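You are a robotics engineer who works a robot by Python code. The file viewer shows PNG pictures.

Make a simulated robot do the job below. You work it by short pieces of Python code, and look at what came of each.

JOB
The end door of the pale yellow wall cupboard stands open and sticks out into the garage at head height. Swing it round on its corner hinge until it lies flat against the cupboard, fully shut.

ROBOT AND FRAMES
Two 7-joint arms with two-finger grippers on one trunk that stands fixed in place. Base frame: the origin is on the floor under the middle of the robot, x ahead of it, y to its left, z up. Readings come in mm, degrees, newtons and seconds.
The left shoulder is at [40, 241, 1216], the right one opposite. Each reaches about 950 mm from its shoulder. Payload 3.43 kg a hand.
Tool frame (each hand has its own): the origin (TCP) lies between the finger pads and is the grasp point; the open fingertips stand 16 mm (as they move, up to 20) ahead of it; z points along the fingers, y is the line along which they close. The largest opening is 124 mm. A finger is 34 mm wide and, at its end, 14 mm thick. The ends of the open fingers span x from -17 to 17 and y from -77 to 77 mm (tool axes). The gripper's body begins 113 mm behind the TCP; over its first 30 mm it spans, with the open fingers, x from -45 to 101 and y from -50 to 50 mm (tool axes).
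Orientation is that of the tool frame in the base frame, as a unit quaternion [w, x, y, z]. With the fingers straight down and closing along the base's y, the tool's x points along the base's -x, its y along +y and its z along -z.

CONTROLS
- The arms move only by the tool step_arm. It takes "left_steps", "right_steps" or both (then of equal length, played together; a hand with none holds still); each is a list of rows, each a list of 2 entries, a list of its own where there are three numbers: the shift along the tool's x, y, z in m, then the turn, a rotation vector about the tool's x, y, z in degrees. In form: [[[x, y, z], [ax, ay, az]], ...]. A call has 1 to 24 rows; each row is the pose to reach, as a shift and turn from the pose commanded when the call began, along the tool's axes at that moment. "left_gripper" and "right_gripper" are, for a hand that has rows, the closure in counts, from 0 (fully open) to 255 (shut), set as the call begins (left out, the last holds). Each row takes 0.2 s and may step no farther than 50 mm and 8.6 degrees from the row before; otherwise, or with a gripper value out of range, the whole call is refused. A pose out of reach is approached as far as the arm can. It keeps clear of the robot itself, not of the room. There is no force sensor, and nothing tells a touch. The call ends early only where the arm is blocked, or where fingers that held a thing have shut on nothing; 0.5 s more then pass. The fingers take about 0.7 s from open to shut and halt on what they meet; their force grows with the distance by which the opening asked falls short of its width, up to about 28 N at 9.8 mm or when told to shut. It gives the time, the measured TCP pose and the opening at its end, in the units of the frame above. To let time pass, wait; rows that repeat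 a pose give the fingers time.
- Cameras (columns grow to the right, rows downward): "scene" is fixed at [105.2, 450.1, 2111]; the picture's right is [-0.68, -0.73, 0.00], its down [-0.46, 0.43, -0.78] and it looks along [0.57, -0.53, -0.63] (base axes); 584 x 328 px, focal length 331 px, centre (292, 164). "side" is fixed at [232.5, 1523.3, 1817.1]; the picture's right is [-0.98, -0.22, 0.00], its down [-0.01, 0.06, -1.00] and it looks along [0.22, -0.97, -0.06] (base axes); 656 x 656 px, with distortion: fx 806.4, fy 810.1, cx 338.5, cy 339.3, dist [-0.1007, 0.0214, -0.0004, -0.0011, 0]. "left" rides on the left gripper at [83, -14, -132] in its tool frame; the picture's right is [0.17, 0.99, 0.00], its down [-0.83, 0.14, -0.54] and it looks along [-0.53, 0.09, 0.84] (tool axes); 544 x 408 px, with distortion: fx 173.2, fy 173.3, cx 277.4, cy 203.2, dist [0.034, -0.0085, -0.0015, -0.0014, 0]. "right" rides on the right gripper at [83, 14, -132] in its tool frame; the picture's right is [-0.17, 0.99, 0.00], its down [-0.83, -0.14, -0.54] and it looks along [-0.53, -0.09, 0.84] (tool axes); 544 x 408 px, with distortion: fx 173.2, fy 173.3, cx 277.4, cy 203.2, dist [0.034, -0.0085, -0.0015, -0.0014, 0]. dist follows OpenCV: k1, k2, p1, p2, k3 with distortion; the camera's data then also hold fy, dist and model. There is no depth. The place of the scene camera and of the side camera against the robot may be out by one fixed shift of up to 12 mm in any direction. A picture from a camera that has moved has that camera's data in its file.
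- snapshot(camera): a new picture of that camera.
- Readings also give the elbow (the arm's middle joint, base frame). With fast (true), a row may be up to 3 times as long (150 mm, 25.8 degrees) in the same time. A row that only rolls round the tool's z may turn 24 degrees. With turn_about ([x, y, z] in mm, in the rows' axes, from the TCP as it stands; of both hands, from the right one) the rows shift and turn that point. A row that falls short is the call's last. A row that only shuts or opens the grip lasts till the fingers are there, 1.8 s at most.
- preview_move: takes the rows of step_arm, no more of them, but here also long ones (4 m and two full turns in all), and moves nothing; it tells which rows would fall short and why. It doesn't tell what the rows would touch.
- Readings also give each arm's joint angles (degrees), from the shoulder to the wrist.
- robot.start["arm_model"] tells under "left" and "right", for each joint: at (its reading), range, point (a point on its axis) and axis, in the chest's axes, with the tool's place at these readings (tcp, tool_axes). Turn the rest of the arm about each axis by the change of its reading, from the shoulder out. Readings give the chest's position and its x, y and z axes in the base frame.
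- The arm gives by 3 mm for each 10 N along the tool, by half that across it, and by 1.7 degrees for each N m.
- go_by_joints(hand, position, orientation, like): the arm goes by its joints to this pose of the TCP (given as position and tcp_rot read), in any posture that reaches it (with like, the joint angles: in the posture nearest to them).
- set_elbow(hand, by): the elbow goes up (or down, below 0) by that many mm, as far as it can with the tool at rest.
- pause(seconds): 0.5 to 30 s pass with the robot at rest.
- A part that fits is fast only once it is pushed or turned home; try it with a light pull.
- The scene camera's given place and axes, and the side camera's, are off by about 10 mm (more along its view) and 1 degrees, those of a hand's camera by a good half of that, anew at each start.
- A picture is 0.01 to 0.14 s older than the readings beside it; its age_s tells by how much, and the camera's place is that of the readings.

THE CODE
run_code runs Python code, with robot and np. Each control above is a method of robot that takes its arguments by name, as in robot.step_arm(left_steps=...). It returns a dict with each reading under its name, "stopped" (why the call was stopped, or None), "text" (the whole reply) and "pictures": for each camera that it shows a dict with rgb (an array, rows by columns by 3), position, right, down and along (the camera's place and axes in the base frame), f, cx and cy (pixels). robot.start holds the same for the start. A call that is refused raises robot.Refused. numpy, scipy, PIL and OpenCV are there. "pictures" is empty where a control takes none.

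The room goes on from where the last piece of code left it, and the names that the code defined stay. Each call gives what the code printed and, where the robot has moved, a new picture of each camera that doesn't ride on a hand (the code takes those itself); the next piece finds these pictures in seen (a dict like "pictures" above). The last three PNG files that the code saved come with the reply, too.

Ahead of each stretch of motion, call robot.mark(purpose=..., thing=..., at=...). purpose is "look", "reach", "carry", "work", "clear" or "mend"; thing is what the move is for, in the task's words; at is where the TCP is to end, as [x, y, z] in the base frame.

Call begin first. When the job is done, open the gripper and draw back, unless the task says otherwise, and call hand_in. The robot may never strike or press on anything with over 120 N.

Request:
begin()

```text
The code runs in /workdir/runs/start0.
t: 0.0
left_position: [425.1, 142.7, 1310.2]
left_tcp_rot: [0.0, 0.0, 1.0, 0.0]
left_finger_gap: 123.8
left_joint angles: [137.0, 33.3, -97.8, 94.2, -98.0, 132.8, -165.0]
left_elbow: [265.8, 415.5, 1449.2]
right_position: [424.2, -142.7, 1311.6]
right_tcp_rot: [0.001, 0.0, 1.0, 0.001]
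right_finger_gap: 124.0
right_joint angles: [130.9, 33.6, -89.3, 94.2, -107.2, 140.8, -167.1]
right_elbow: [284.6, -418.8, 1426.0]
chest position: [0.9, -0.8, 1216.3]
chest axes: [[1.0, 0.0, 0.0], [0.0, 1.0, 0.0], [0.0, 0.0, 1.0]]
at 0 s; pictures: scene, side
```

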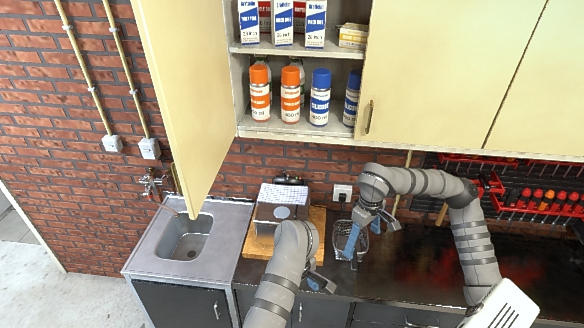

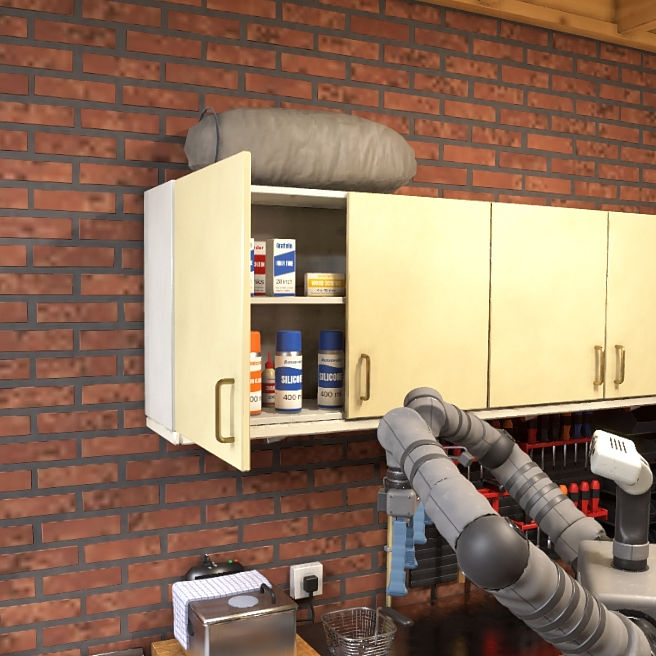

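```python
from PIL import Image
import json
print(robot.start.keys())
P=robot.start['pictures']
for k,v in P.items():
    print(k,{a:b for a,b in v.items() if a!='rgb'})
print(robot.start['arm_model'])
Image.fromarray(P['scene']['rgb']).resize((584*3,328*3),Image.LANCZOS).save('scene0.png')
Image.fromarray(P['side']['rgb']).resize((656*2,656*2),Image.LANCZOS).save('side0.png')
l=robot.snapshot(camera='left'); print(l['text'])
Image.fromarray(l['pictures']['left']['rgb']).resize((544*2,408*2),Image.LANCZOS).save('left0.png')
```

```text
dict_keys(['stopped', 'text', 't', 'left_position', 'left_tcp_rot', 'left_finger_gap', 'left_joint angles', 'left_elbow', 'right_position', 'right_tcp_rot', 'right_finger_gap', 'right_joint angles', 'right_elbow', 'chest position', 'chest axes', 'pictures', 'arm_model'])
scene {'position': array([ 105.2,  450.1, 2111. ]), 'right': array([-0.6836, -0.7299,  0.    ]), 'down': array([-0.4572,  0.4282, -0.7795]), 'along': array([ 0.5689, -0.5328, -0.6264]), 'f': 330.8, 'cx': 292.0, 'cy': 164.0, 'age_s': 0.058}
right {'position': array([ 341.6, -128.5, 1442.8]), 'right': array([1.648e-01, 9.863e-01, 4.000e-04]), 'down': array([ 0.8305, -0.1389,  0.5395]), 'along': array([ 0.5322, -0.0885, -0.842 ]), 'f': 173.2, 'cx': 277.4, 'cy': 203.2, 'fy': 173.3, 'dist': array([ 0.034 , -0.0085, -0.0015, -0.0014,  0.    ]), 'model': 'radial', 'age_s': 0.043}
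left {'position': array([ 339.9,  129.3, 1443.4]), 'right': array([-1.662e-01,  9.861e-01, -6.000e-04]), 'down': array([0.8305, 0.1403, 0.539 ]), 'along': array([ 0.5316,  0.0891, -0.8424]), 'f': 173.2, 'cx': 277.4, 'cy': 203.2, 'fy': 173.3, 'dist': array([ 0.034 , -0.0085, -0.0015, -0.0014,  0.    ]), 'model': 'radial', 'age_s': 0.014}
side {'position': array([ 232.5, 1523.3, 1817.1]), 'right': array([-0.9756, -0.2196,  0.    ]), 'down': array([-0.014 ,  0.0623, -0.998 ]), 'along': array([ 0.2192, -0.9736, -0.0639]), 'f': 806.4, 'cx': 338.5, 'cy': 339.3, 'fy': 810.1, 'dist': array([-0.1007,  0.0214, -0.0004, -0.0011,  0.    ]), 'model': 'radial', 'age_s': 0.051}
{'left': {'at': [136.98, 33.26, -97.78, 94.16, -97.96, 132.77, -165.04], 'range': [[-66.0, 170.0], [-23.0, 147.0], [-147.0, 147.0], [2.0, 144.0], [-164.0, 164.0], [-164.0, 164.0], [-172.0, 172.0]], 'point': [[40.0, 168.3, 0.0], [40.0, 241.2, 0.0], [102.7, 301.5, 67.2], [263.6, 416.2, 233.5], [327.9, 339.2, 280.9], [424.5, 143.3, 339.6], [424.6, 143.2, 284.6]], 'axis': [[0.0, -1.0, 0.0], [-0.7312, 0.0, 0.6822], [-0.5705, -0.5484, -0.6114], [0.6738, 0.1132, -0.7302], [-0.427, 0.8661, -0.2597], [0.2228, 0.8371, 0.4996], [-0.0001, 0.0008, 1.0]], 'slides': [False, False, False, False, False, False, False], 'tcp': [424.6, 143.1, 94.6], 'tool_axes': [[-1.0, -0.0008, -0.0001], [-0.0008, 1.0, -0.0008], [0.0001, -0.0008, -1.0]]}, 'right': {'at': [130.93, 33.56, -89.3, 94.17, -107.24, 140.76, -167.1], 'range': [[-66.0, 170.0], [-23.0, 147.0], [-147.0, 147.0], [2.0, 144.0], [-164.0, 164.0], [-164.0, 164.0], [-172.0, 172.0]], 'point': [[40.0, -168.4, 0.0], [40.0, -241.3, 0.0], [109.2, -302.0, 60.0], [283.4, -417.7, 211.6], [342.5, -340.2, 264.6], [424.6, -143.1, 339.5], [424.6, -143.1, 284.5]], 'axis': [[0.0, -1.0, 0.0], [0.6552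, 0.0, -0.7555], [0.6296, -0.5528, 0.546], [-0.6603, -0.0102, 0.751], [0.3626, 0.8713, 0.3307], [-0.1931, 0.8442, -0.5], [-0.0002, 0.0002, -1.0]], 'slides': [False, False, False, False, False, False, False], 'tcp': [424.6, -143.1, 94.5], 'tool_axes': [[-1.0, 0.0003, 0.0002], [0.0003, 1.0, 0.0002], [-0.0002, 0.0002, -1.0]]}}
taken
at 0 s; pictures: scene0.png, side0.png, left0.png
```

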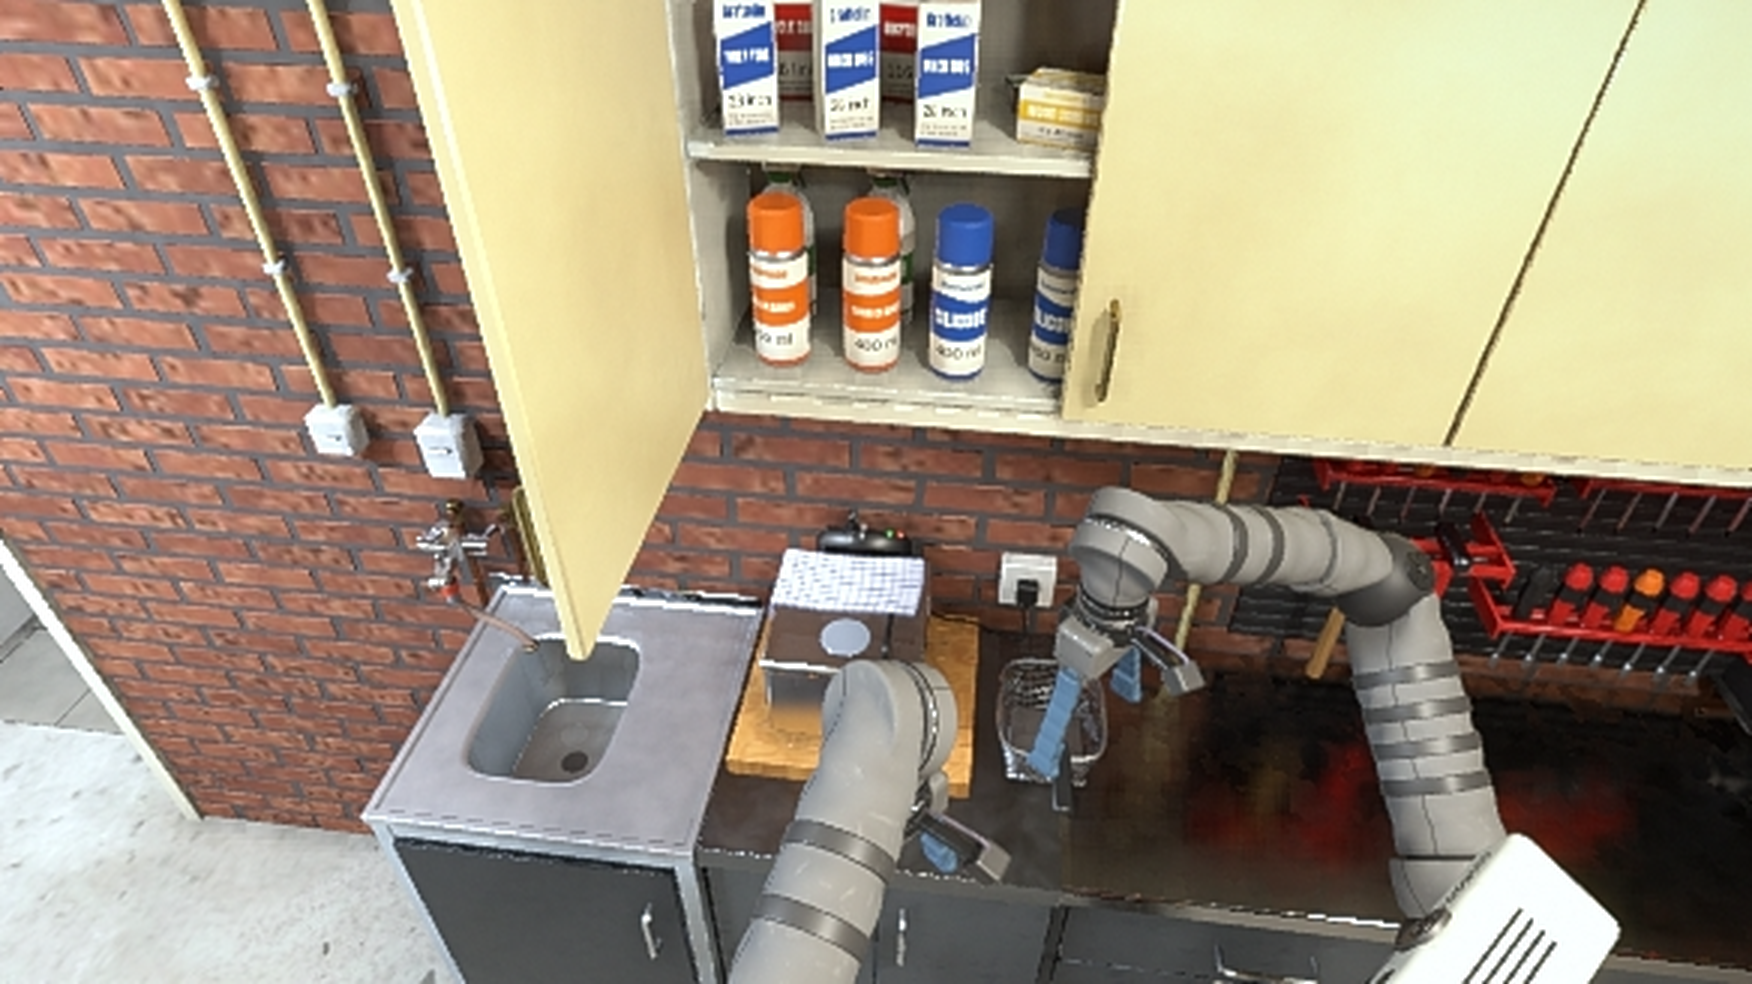

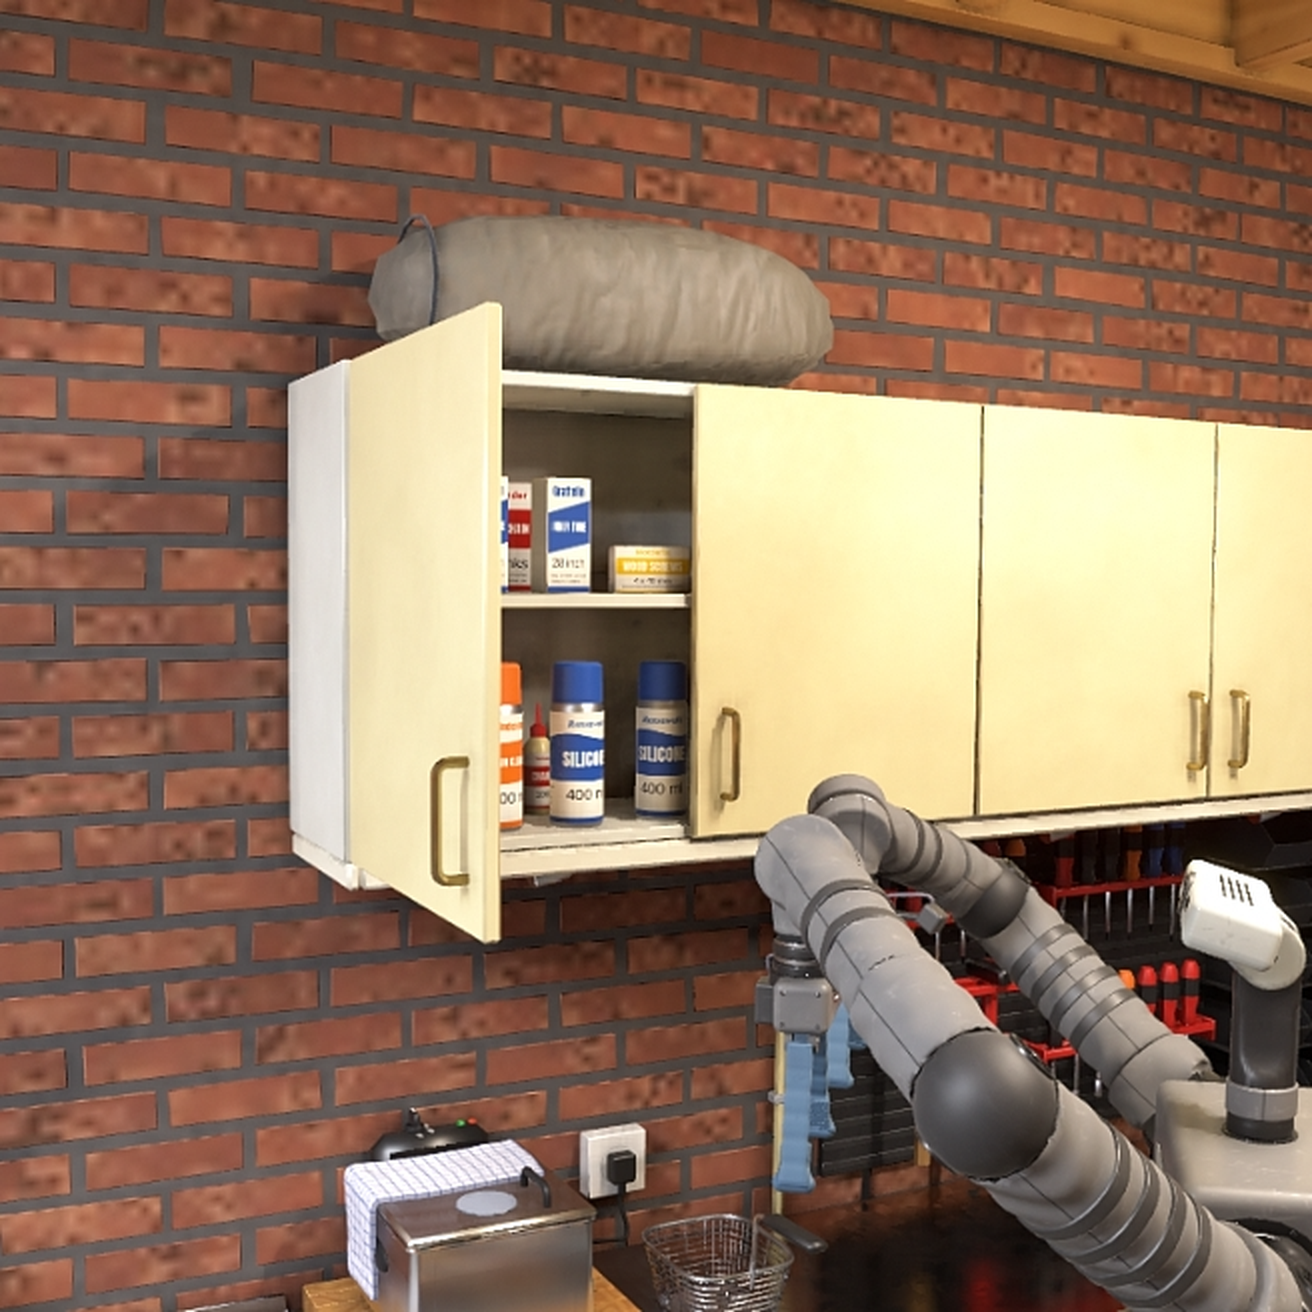

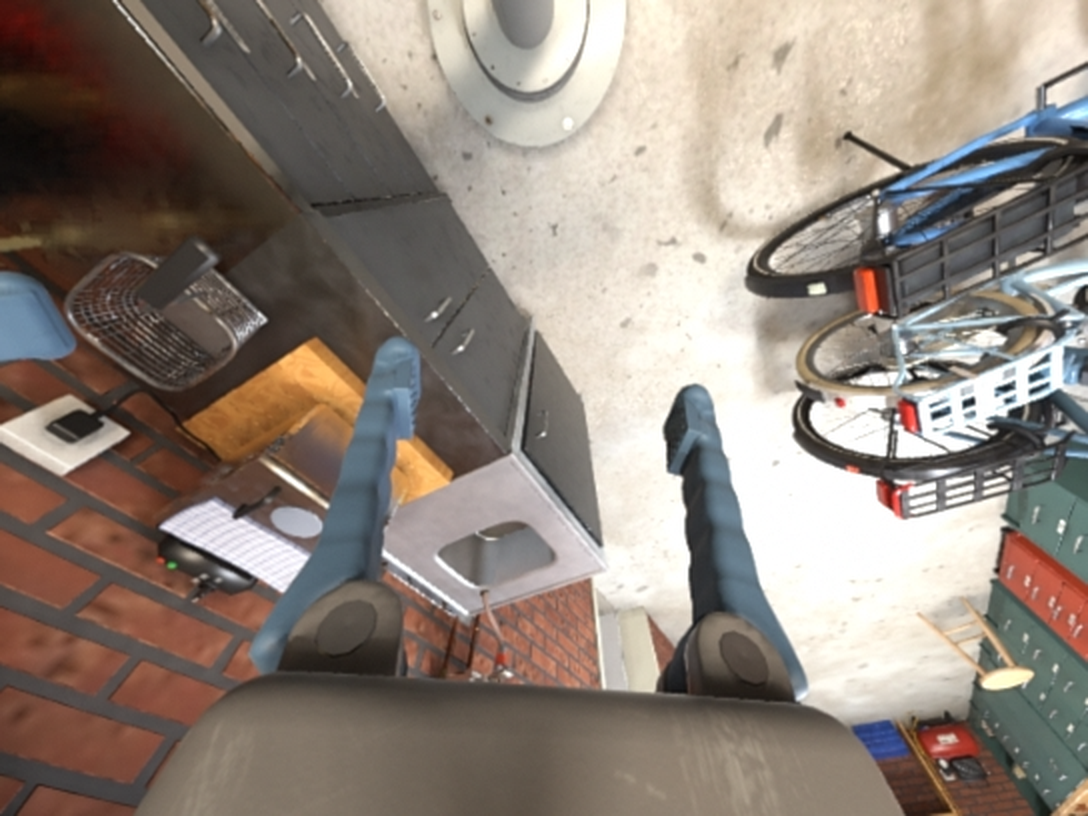

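```python
import cv2
from PIL import ImageDraw
def crop(pic,x0,y0,x1,y1,s,name,grid=10,pts=None):
    im=Image.fromarray(pic['rgb']).crop((x0,y0,x1,y1)).resize(((x1-x0)*s,(y1-y0)*s),Image.BICUBIC)
    d=ImageDraw.Draw(im)
    for x in range((x0//grid+1)*grid,x1,grid):
        X=(x-x0+.5)*s; d.line([(X,0),(X,8)],fill=(0,255,0)); d.text((X+2,8),str(x),fill=(0,255,0))
    for y in range((y0//grid+1)*grid,y1,grid):
        Y=(y-y0+.5)*s; d.line([(0,Y),(8,Y)],fill=(0,255,0)); d.text((10,Y-5),str(y),fill=(0,255,0))
    for x in range((x0//grid+1)*grid,x1,grid):
        for y in range((y0//grid+1)*grid,y1,grid):
            X=(x-x0+.5)*s;Y=(y-y0+.5)*s; d.ellipse([X-1,Y-1,X+1,Y+1],fill=(0,255,0))
    if pts is not None:
        for p in pts:
            X=(p[0]-x0+.5)*s;Y=(p[1]-y0+.5)*s; d.ellipse([X-3,Y-3,X+3,Y+3],outline=(255,0,255))
    im.save(name)
def ray(pic,u,v):
    K=np.array([[pic['f'],0,pic['cx']],[0,pic.get('fy',pic['f']),pic['cy']],[0,0,1.]])
    D=np.array(pic.get('dist',np.zeros(5)),float)
    x,y=cv2.undistortPointsIter(np.array([[[u,v]]],float),K,D,None,None,(3,100,1e-9))[0,0]
    d=x*np.array(pic['right'])+y*np.array(pic['down'])+np.array(pic['along'])
    return np.array(pic['position'],float),d/np.linalg.norm(d)
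def proj(pic,X):
    X=np.atleast_2d(np.array(X,float))-np.array(pic['position'])
    c=np.stack([X@pic['right'],X@pic['down'],X@pic['along']],1)
    K=np.array([[pic['f'],0,pic['cx']],[0,pic.get('fy',pic['f']),pic['cy']],[0,0,1.]])
    D=np.array(pic.get('dist',np.zeros(5)),float)
    return cv2.projectPoints(c,np.zeros(3),np.zeros(3),K,D)[0][:,0]
def tri(*obs):
    A=np.zeros((3,3));b=np.zeros(3);rs=[]
    for pic,u,v in obs:
        o,d=ray(pic,u,v);M=np.eye(3)-np.outer(d,d);A+=M;b+=M@o;rs.append((o,M))
    X=np.linalg.solve(A,b)
    return X,[round(float(np.linalg.norm(M@(X-o))),1) for o,M in rs]
crop(P['scene'],150,100,270,230,8,'a.png')
crop(P['side'],135,350,275,485,8,'b.png')
crop(P['scene'],330,80,510,165,7,'c.png')
```

```text
at 0 s; pictures: a.png, b.png, c.png
```

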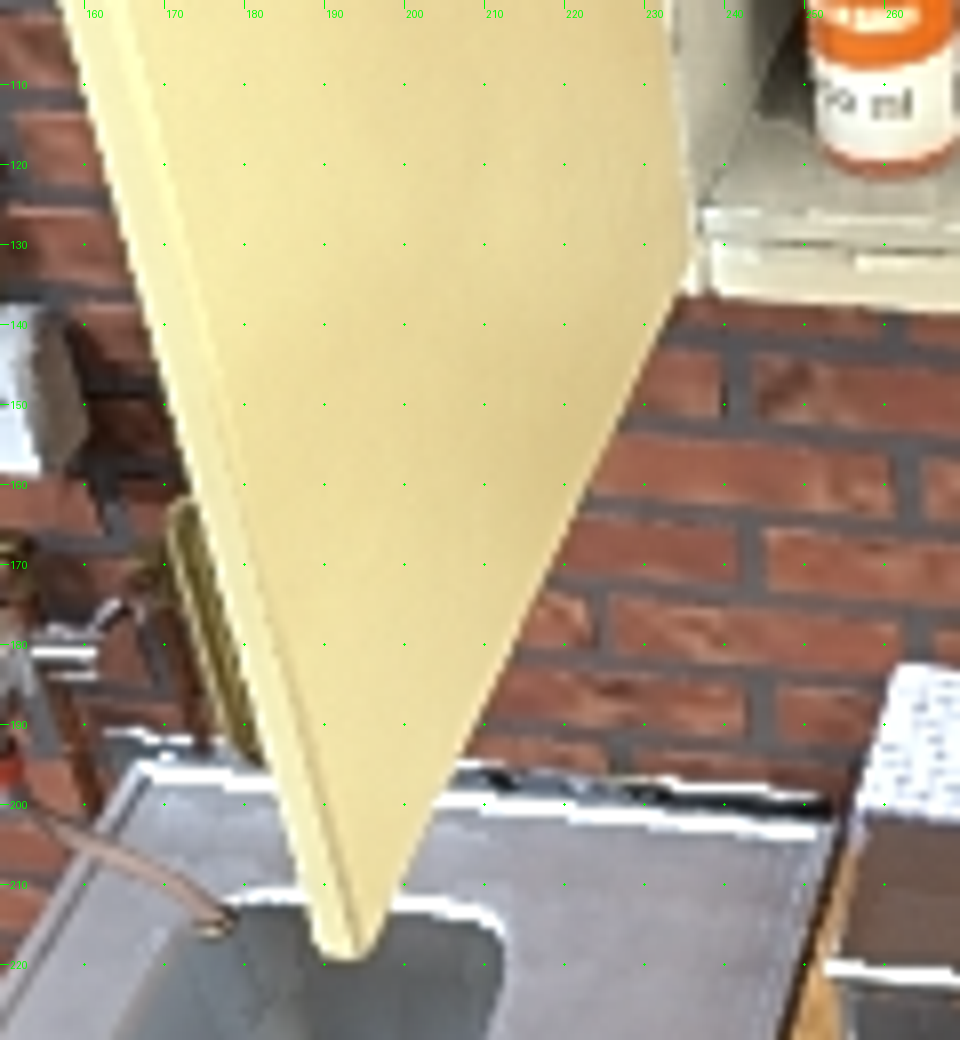

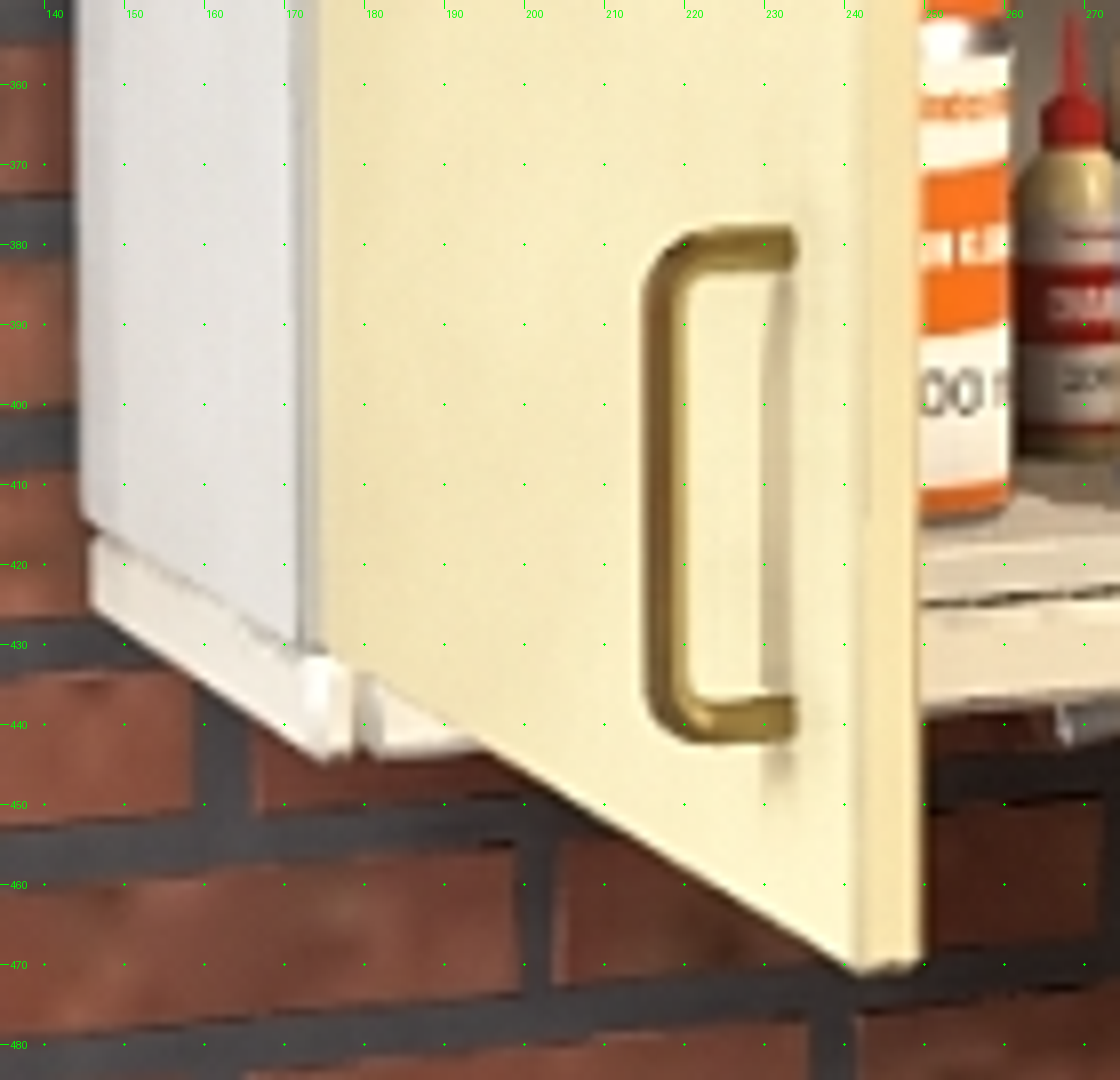

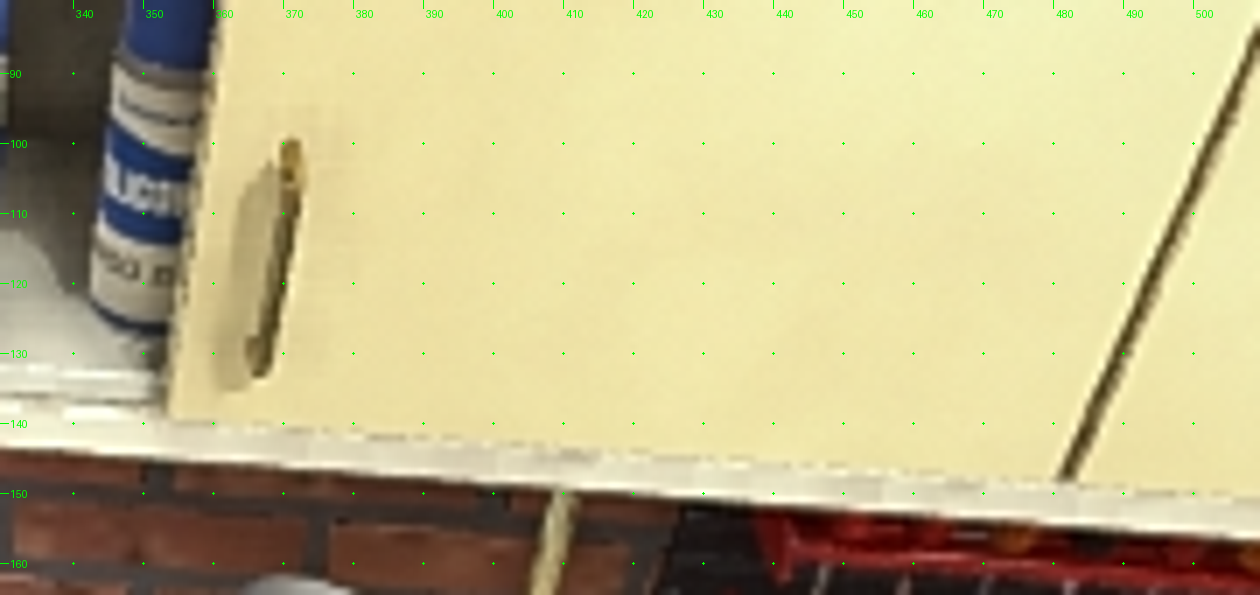

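```python
crop(P['side'],330,330,510,440,7,'a.png')
crop(P['side'],135,140,365,220,6,'b.png')
crop(P['side'],360,380,480,610,5,'c.png')
```

```text
at 0 s; pictures: a.png, b.png, c.png
```

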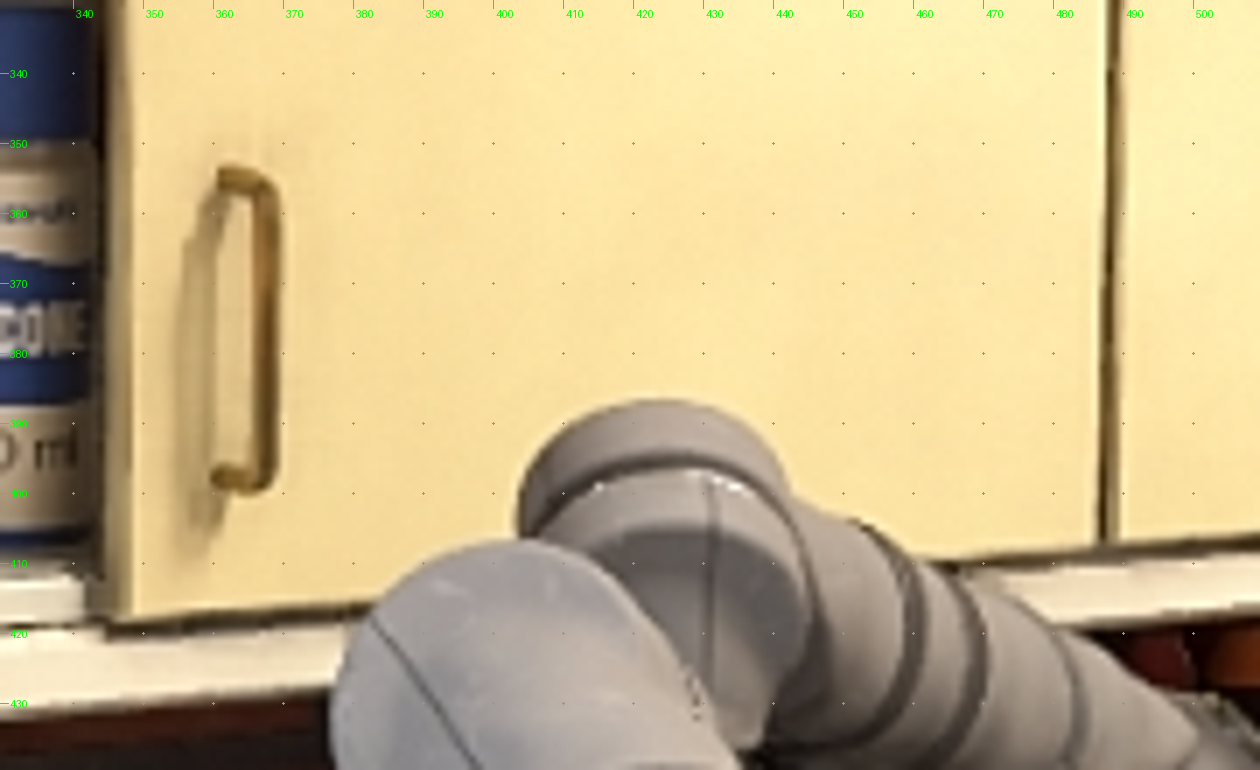

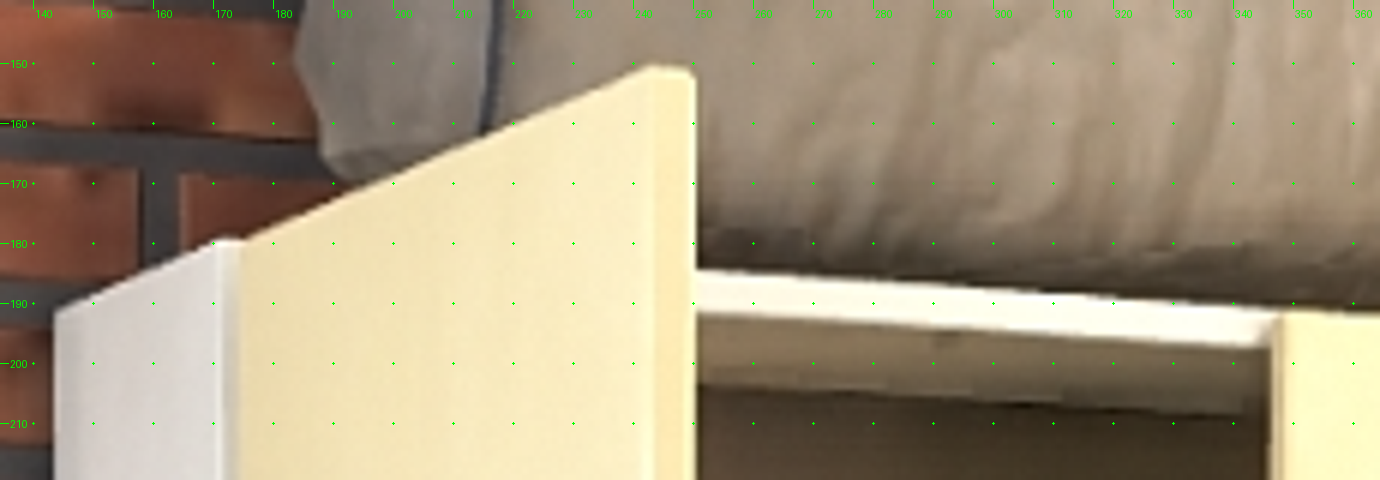

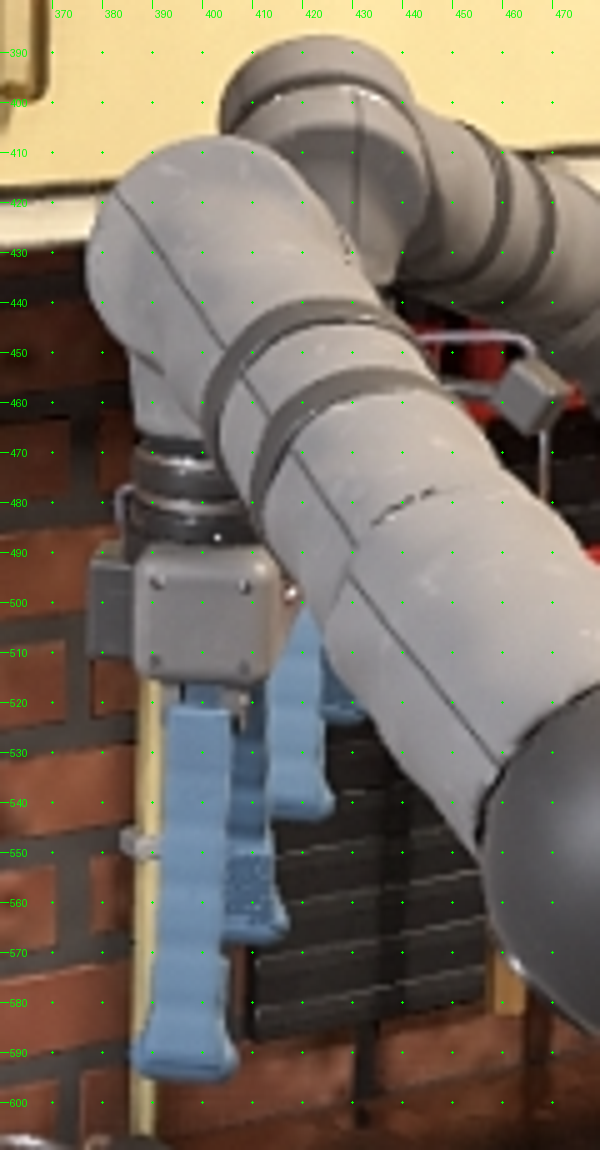

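```python
S,D=P['scene'],P['side']
np.set_printoptions(precision=1,suppress=True)
pairs={'free outer bottom':((189,218.8),(242,471)),'free inner bottom':((195.3,219.3),(249.5,470.3)),
'hinge bottom':((236.3,130.5),(179,430.5)),
'door2 left bottom':((353.8,139.2),(348.3,418)),
'door2 right bottom':((481.5,148.5),(487.3,407.3)),
'handle2 top root':((371,100.7),(361.5,354.8)),
'handle2 bot root':((365.8,129),(360.5,397.5)),
'handle top':((172,164.5),(218,383)),
'handle bot':((180,193),(218,438)),
}
for k,(a,b) in pairs.items(): print(k,*tri((S,*a),(D,*b)))
tips=[[425.1,142.7+69,1294],[425.1,142.7-69,1294],[424.2,-142.7+69,1295.6],[424.2,-142.7-69,1295.6]]
print(proj(D,tips),proj(S,tips))
crop(D,360,480,450,610,8,'a.png',pts=proj(D,tips))
crop(S,290,190,410,310,8,'b.png',pts=proj(S,tips))
Image.fromarray(P['right']['rgb']).resize((544*2,408*2),Image.LANCZOS).save('c.png')
```

```text
free outer bottom [ 677.3  262.2 1507.9] [6.2, 6.2]
free inner bottom [ 667.2  251.5 1506.9] [6.9, 6.9]
hinge bottom [ 928.5  -55.  1507. ] [10.7, 10.7]
door2 left bottom [ 613.3 -292.2 1512.7] [5.6, 5.6]
door2 right bottom [ 307.1 -531.2 1515.2] [1.1, 1.1]
handle2 top root [ 584.2 -306.8 1657.4] [7.2, 7.2]
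handle2 bot root [ 586.5 -307.7 1558.4] [6.9, 6.9]
handle top [ 720.2  252.1 1650.1] [9.6, 9.6]
handle bot [ 722.2  251.6 1558.1] [8.1, 8.1]
[[397.4 598.4]
 [408.5 570.8]
 [418.8 545.5]
 [426.5 526.1]] [[274.  320.6]
 [312.7 285.9]
 [347.9 254.4]
 [375.9 229.3]]
at 0 s; pictures: a.png, b.png, c.png
```

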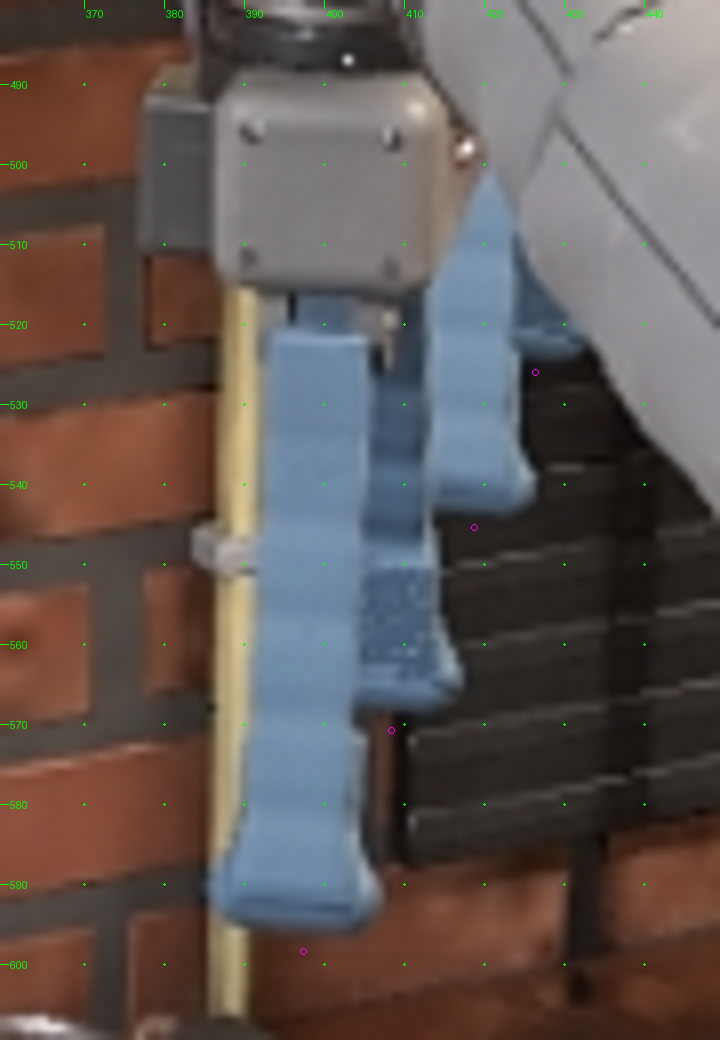

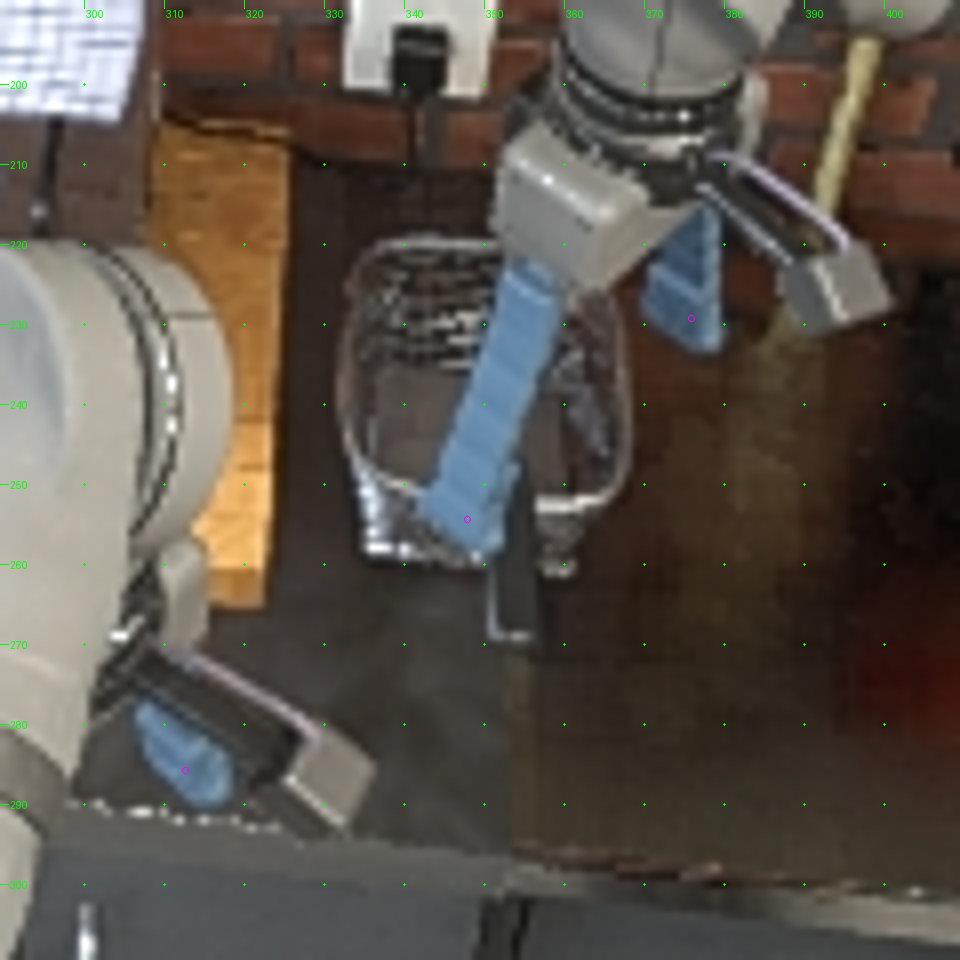

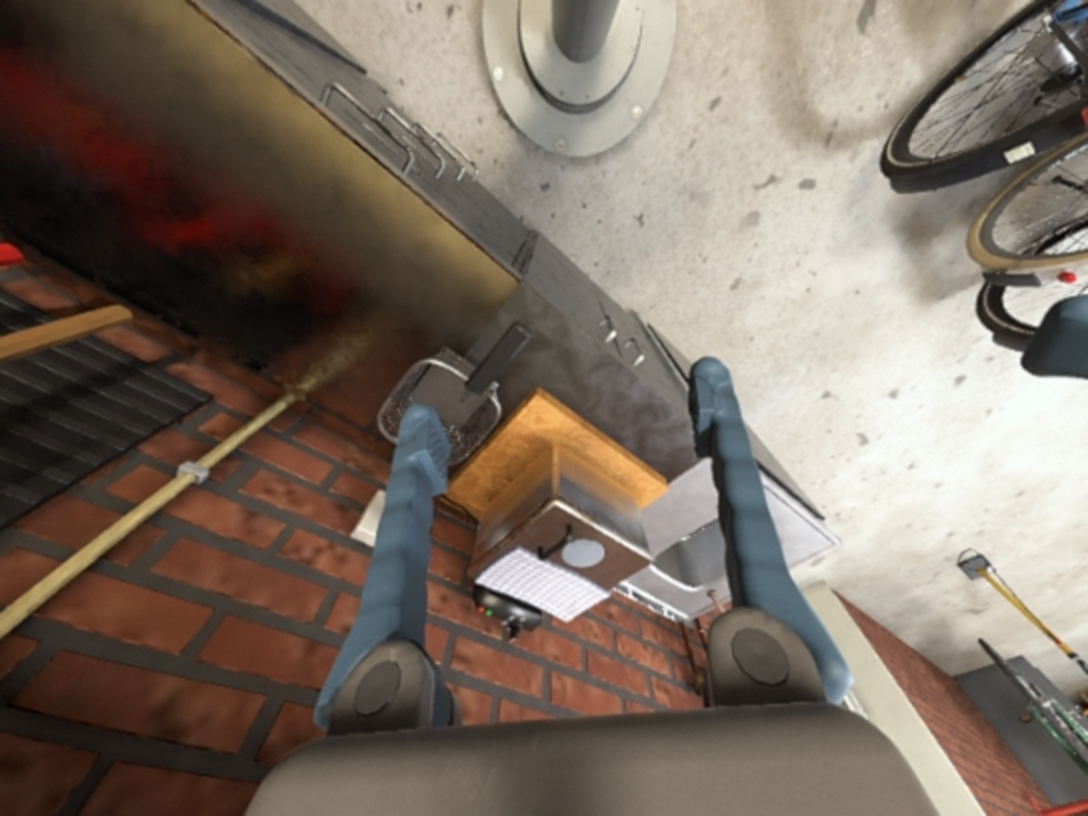

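```python
from scipy.spatial.transform import Rotation as Rot
from scipy.optimize import least_squares
crop(D,470,190,630,225,8,'a.png')
crop(D,570,335,656,415,8,'b.png')
AM=robot.start['arm_model']; CH=np.array([0,0,1216.])
def fk(q,hand='left'):
    m=AM[hand]; R=np.eye(3); t=np.zeros(3); pts=[]
    for i in range(7):
        a=np.array(m['axis'][i]);a/=np.linalg.norm(a);p=np.array(m['point'][i])
        pts.append(R@p+t+CH)
        Ri=Rot.from_rotvec(a*np.radians(q[i]-m['at'][i])).as_matrix()
        t=t+R@(p-Ri@p); R=R@Ri
    return R@np.array(m['tcp'])+t+CH, R@np.array(m['tool_axes']).T, np.array(pts)
q0=np.array(robot.start['left_joint angles'])
print(fk(q0))
for e in [2,10,20,30,40,60]:
    q=q0.copy();q[3]=e;p=fk(q)[2];print(e,np.linalg.norm(p[5]-p[1]))
```

```text
(array([ 424.5,  143.5, 1310.5]), array([[-1., -0.,  0.],
       [-0.,  1., -0.],
       [-0., -0., -1.]]), array([[  40. ,  168.3, 1216. ],
       [  40. ,  241.2, 1216. ],
       [ 102.6,  301.6, 1283.2],
       [ 263.4,  416.4, 1449.5],
       [ 327.8,  339.4, 1496.9],
       [ 424.4,  143.5, 1555.5],
       [ 424.5,  143.5, 1500.5]]))
2 699.9098537331362
10 701.7146417143365
20 699.1746448357486
30 691.3258527669901
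40 678.2284270906647
60 636.7290090607115
at 0 s; pictures: a.png, b.png
```

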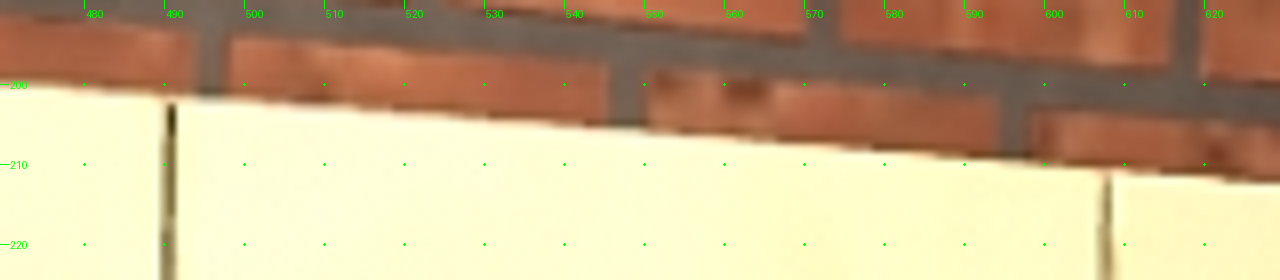

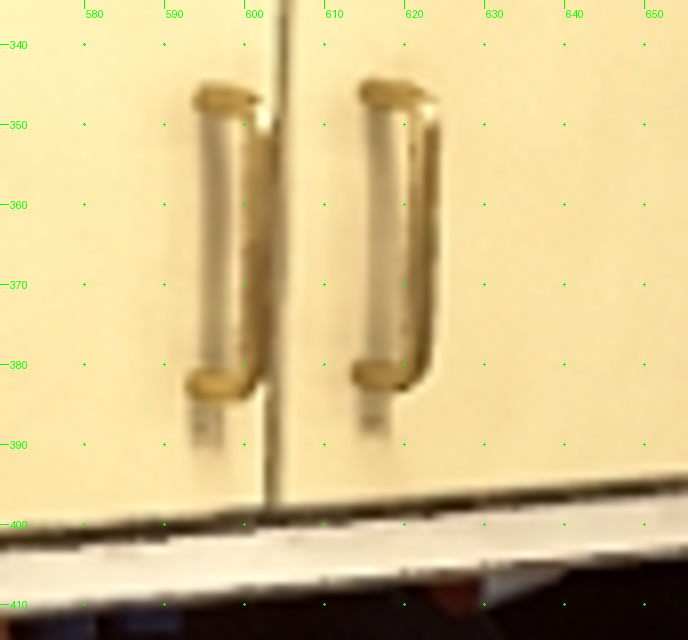

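```python
def corr(pic,c):
    R=Rot.from_rotvec(np.radians(c[3:6])).as_matrix()
    p=dict(pic);p['position']=np.array(pic['position'])+c[:3]
    for k in('right','down','along'):p[k]=R@np.array(pic[k])
    return p
def U(a): a=np.radians(a); return np.array([np.cos(a),np.sin(a),0.])
Z=np.array([0,0,1.])
names='Hx Hy phi zb h w t th hu hn he hz0 hz1 hs'.split()
g0=np.array([925,-50,217.5,1510,520,395,16,87,0,0,35,48,145,28.])
def model(g):
    G=dict(zip(names,g))
    u=U(G['phi']);n=U(G['phi']-90);O=np.array([G['Hx'],G['Hy'],G['zb']])
    C=lambda a,b,z:O+a*u+b*n+z*Z
    def Dr(a,b,z,th=None):
        th=G['th'] if th is None else th
        return C(G['hu'],G['hn'],z)+(a-G['hu'])*U(G['phi']-th)+(b-G['hn'])*U(G['phi']-90-th)
    return G,C,Dr
def lineres(pic,A,B,uv):
    o,d=ray(pic,*uv);nn=np.cross(A-o,B-o);nn/=np.linalg.norm(nn);return [pic['f']*(nn@d)]
def res(x,verbose=False):
    s=corr(S,x[:6]);d=corr(D,x[6:12]);G,C,Dr=model(x[12:26])
    w,h,t=G['w'],G['h'],G['t'];W=w-3
    obs=[(s,Dr(W,0,0),(189,218.8)),(d,Dr(W,0,0),(242,471.2)),(s,Dr(W,-t,0),(195.5,219.5)),(d,Dr(W,-t,0),(249.7,470.3)),
     (d,Dr(W,0,h),(243,150.3)),(d,Dr(W,-t,h),(250.3,151)),(d,Dr(0,0,h),(175,180)),(d,Dr(0,0,0),(175.5,430.8)),(s,Dr(0,-t,0),(236.3,130.5)),
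     (s,C(w,0,0),(353.6,139.2)),(d,C(w,0,0),(348.3,418)),(d,C(w,0,h),(348,191.3)),
     (s,C(2*w-1.5,0,0),(481.5,148.5)),(d,C(2*w-1.5,0,0),(487.5,407)),(d,C(2*w-1.5,0,h),(491,201.5)),
     (d,C(3*w-1.5,0,0),(603.5,398)),(d,C(3*w-1.5,0,h),(608,210.6)),
     (s,C(w+G['he'],0,G['hz1']),(371,100.7)),(d,C(w+G['he'],0,G['hz1']),(362,354.8)),
     (s,C(w+G['he'],0,G['hz0']),(365.8,129)),(d,C(w+G['he'],0,G['hz0']),(361.3,397.5)),
     (d,Dr(W-G['he'],0,G['hz1']),(233,380.5)),(d,Dr(W-G['he'],0,G['hz0']),(233,439)),
     (d,C(3*w+G['he'],0,G['hz1']),(616,345.8)),(d,C(3*w-3-G['he'],0,G['hz1']),(595.3,346.6)),
     ]
    r=[]
    for p,X,uv in obs: r+=list((proj(p,X)[0]-uv)/0.6)
    for p,X,uv in [(d,tips[0],(396.3,595)),(d,tips[1],(407.5,568)),(d,tips[2],(418,543)),(d,tips[3],(425.7,523.7)),(s,tips[2],(346.7,255.7)),(s,tips[3],(374.7,230.8)),(s,tips[1],(311.8,286.8))]:
        r+=list((proj(p,X)[0]-uv)/1.0)
    L=[(s,Dr(W,0,0),Dr(W,0,h),(157,100)),(s,Dr(W,0,0),Dr(W,0,h),(130,0)),(s,C(2*w-1.5,0,0),C(2*w-1.5,0,h),(547,0)),(s,C(w,0,0),C(w,0,h),(373,0)),
       (s,Dr(0,-t,0),Dr(0,-t,h),(221.7,0)),
       (d,Dr(W-G['he'],G['hs'],0),Dr(W-G['he'],G['hs'],h),(217.7,410)),(s,Dr(W-G['he'],G['hs'],0),Dr(W-G['he'],G['hs'],h),(176.3,180)),
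       (d,C(w+G['he'],G['hs'],0),C(w+G['he'],G['hs'],h),(367.5,380)),(s,C(w+G['he'],G['hs'],0),C(w+G['he'],G['hs'],h),(369.3,120))]
    for p,A,B,uv in L: r+=[v/0.7 for v in lineres(p,A,B,uv)]
    if verbose: print(np.array(r))
    r+=list(x[:3]/10)+list(x[3:6]/0.7)+list(x[6:9]/10)+list(x[9:12]/0.7)+[G['hu']/8,(G['hn']+4)/8]
    return np.array(r)
sol=least_squares(res,np.r_[np.zeros(12),g0],x_scale='jac',diff_step=None)
res(sol.x,True)
sd=np.sqrt(np.diag(np.linalg.inv(sol.jac.T@sol.jac)))
print(sol.x[:12]);print({k:(round(a,1),round(b,1)) for k,a,b in zip(names,sol.x[12:].tolist(),sd[12:].tolist())})
X0=sol.x.copy();G,C,Dr=model(X0[12:]);W=G['w']-3
print(Dr(W,0,0),Dr(W-G['he'],G['hs'],100),C(W,0,0))
```

```text
[ 0.6  0.1 -0.5 -0.7 -0.9 -0.2  0.3 -0.5 -1.8  0.3 -0.1  0.3 -0.8 -0.4
  0.  -0.   0.6  0.6 -1.4  0.3 -2.2  0.3  1.4 -0.3 -0.3  0.4  0.3  0.5
  0.7 -0.1  0.2 -0.1  0.8  0.   0.4 -0.6 -0.   0.5  1.  -1.1  0.4  0.1
  1.2  0.1  1.5  0.5 -1.1 -0.  -0.6 -0.1 -0.2  0.3 -0.1 -0.2 -0.1 -0.3
  0.2 -0.2  0.1  0.2 -0.4  0.5  0.5  0.   0.1  0.4 -0.4  0.1  0.   0.1
 -0.4 -0.3  0.1]
[-3.9 13.  10.1 -0.6 -0.1 -0.2  0.9 -8.4 -8.7 -0.1  0.4  0.1]
{'Hx': (941.7, 3.2), 'Hy': (-52.0, 4.5), 'phi': (219.7, 0.3), 'zb': (1503.3, 1.7), 'h': (525.1, 2.8), 'w': (411.3, 2.6), 't': (14.5, 0.8), 'th': (90.1, 0.3), 'hu': (0.8, 2.9), 'hn': (0.7, 1.3), 'he': (38.3, 0.9), 'hz0': (46.3, 1.0), 'hz1': (146.5, 1.1), 'hs': (28.8, 1.1)}
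[ 680.3  261.6 1503.3] [ 726.9  250.4 1603.3] [ 627.6 -312.9 1503.3]
at 0 s; pictures: none, as the robot has not moved
```

```python
Lp=P['left']; p0=np.array(robot.start['left_position']); 
def qR(q): return Rot.from_quat([q[1],q[2],q[3],q[0]]).as_matrix()
R0=qR(robot.start['left_tcp_rot'])
for uv in [(397,337),(376,352),(358,420),(338,485),(315,550),(280,600),(252,650),(265,670),(695,385),(712,400),(735,490),(760,580),(790,645),(806,690)]:
    o,d=ray(Lp,uv[0]/2,uv[1]/2);o=R0.T@(o-p0);d=R0.T@d
    print(uv,o+d*(11-o[0])/d[0])
def Rhand(head,pitch,roll=0):
    z=U(head)*np.cos(np.radians(pitch))+Z*np.sin(np.radians(pitch))
    y=U(head+90);x=np.cross(y,z)
    return np.stack([x,y,z],1)@Rot.from_euler('z',roll,degrees=True).as_matrix()
rng=np.array(AM['left']['range'])
def ik(p,R,qi,wq=0.02):
    def f(q):
        a,B,_=fk(q)
        return np.r_[a-p,np.degrees(Rot.from_matrix(B@R.T).as_rotvec())*4,(q-qi)*wq]
    s=least_squares(f,np.clip(qi,rng[:,0]+1.1,rng[:,1]-1.1),bounds=(rng[:,0]+1,rng[:,1]-1))
    return s.x,np.linalg.norm(s.fun[:6])
def rows(pc,Rc,poses):
    return [[(Rc.T@(p-pc)/1000).tolist(),np.degrees(Rot.from_matrix(Rc.T@R).as_rotvec()).tolist()] for p,R in poses]
for roll in [-90,-60,-30,0,30,60,90]:
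    R1=Rhand(-70,35,roll);p1=np.array([755,228,1545.])
    rv=Rot.from_matrix(R1@R0.T).as_rotvec();q=q0.copy();em=0;poses=[]
    for s in np.linspace(0,1,25)[1:]:
        p=p0+(p1-p0)*s;R=Rot.from_rotvec(rv*s).as_matrix()@R0;poses.append((p,R))
        q,e=ik(p,R,q);em=max(em,e)
    print(roll,round(np.degrees(np.linalg.norm(rv))),q,round(em,1),round(e,1),fk(q)[2][3])
    print('   ',robot.preview_move(left_steps=rows(p0,R0,poses))['text'])
```

```text
(397, 337) [ 11.  -77.7  26. ]
(376, 352) [ 11.  -79.7   7.6]
(358, 420) [ 11.  -65.2 -40.6]
(338, 485) [ 11.  -57.5 -68. ]
(315, 550) [ 11.  -52.9 -86.2]
(280, 600) [ 11.  -53.1 -96.8]
(252, 650) [  11.   -52.3 -104.9]
(265, 670) [  11.   -48.5 -107.6]
(695, 385) [11.  72.3 23.8]
(712, 400) [11. 76. 10.]
(735, 490) [ 11.   59.3 -51.1]
(760, 580) [ 11.   51.2 -82.6]
(790, 645) [ 11.   50.2 -97.1]
(806, 690) [  11.    48.6 -104.9]
-90 126 [  87.8   13.9    4.3   38.4  -90.    78.1 -171. ] 11.5 11.5 [ 395.9  331.6 1233.5]
    left hand would fall short: row 23, 24 (row 23: joint 7 at its end (1 is at the shoulder); short by 11.0 mm and 3.0 degrees; another posture of the arm reaches the last pose)
-60 125 [  78.4   18.    -3.3   62.6  -90.    58.5 -171. ] 55.9 55.9 [ 388.1  352.4 1176.4]
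    left hand would fall short: row 17, 18, 19, 20, 21, 22, 23, 24 (row 17: joint 7 at its end (1 is at the shoulder); short by 15.0 mm and 5.0 degrees; another posture of the arm reaches the last pose)
-30 129 [  76.1   28.4  -19.9   77.5  -90.    33.9 -171. ] 95.6 95.6 [ 364.8  405.9 1166. ]
    left hand would fall short: row 14, 15, 16, 17, 18, 19, 20, 21, 22, 23, 24 (row 14: joint 7 at its end (1 is at the shoulder); short by 15.0 mm and 4.0 degrees; another posture of the arm reaches the last pose)
0 136 [  84.9   41.5  -49.2   83.7  -90.     1.6 -171. ] 112.7 112.7 [ 330.7  466.1 1210.6]
    left hand would fall short: row 13, 14, 15, 16, 17, 18, 19, 20, 21, 22, 23, 24 (row 13: joint 7 at its end (1 is at the shoulder); short by 14.0 mm and 5.0 degrees; another posture of the arm reaches the last pose)
30 145 [ 110.1   26.1 -108.2   25.2 -108.1  -80.7  -96.8] 43.0 0.0 [ 364.6  375.4 1324.5]
    left hand would fall short: row 13, 15, 16, 17, 18, 19, 20, 21, 22, 23, 24 (row 13: joint 7 at its end (1 is at the shoulder); short by 5.0 mm and 2.0 degrees; another posture of the arm reaches the last pose)
60 157 [ 111.    25.8 -112.5   25.2 -103.7  -81.6 -127.1] 0.1 0.0 [ 364.   374.4 1327.4]
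    every row is in reach
90 171 [ 102.1   26.   -70.3   25.2 -147.2  -75.7 -151.1] 0.0 0.0 [ 372.4  375.1 1298.1]
    every row is in reach
at 0 s; pictures: scene, side
```

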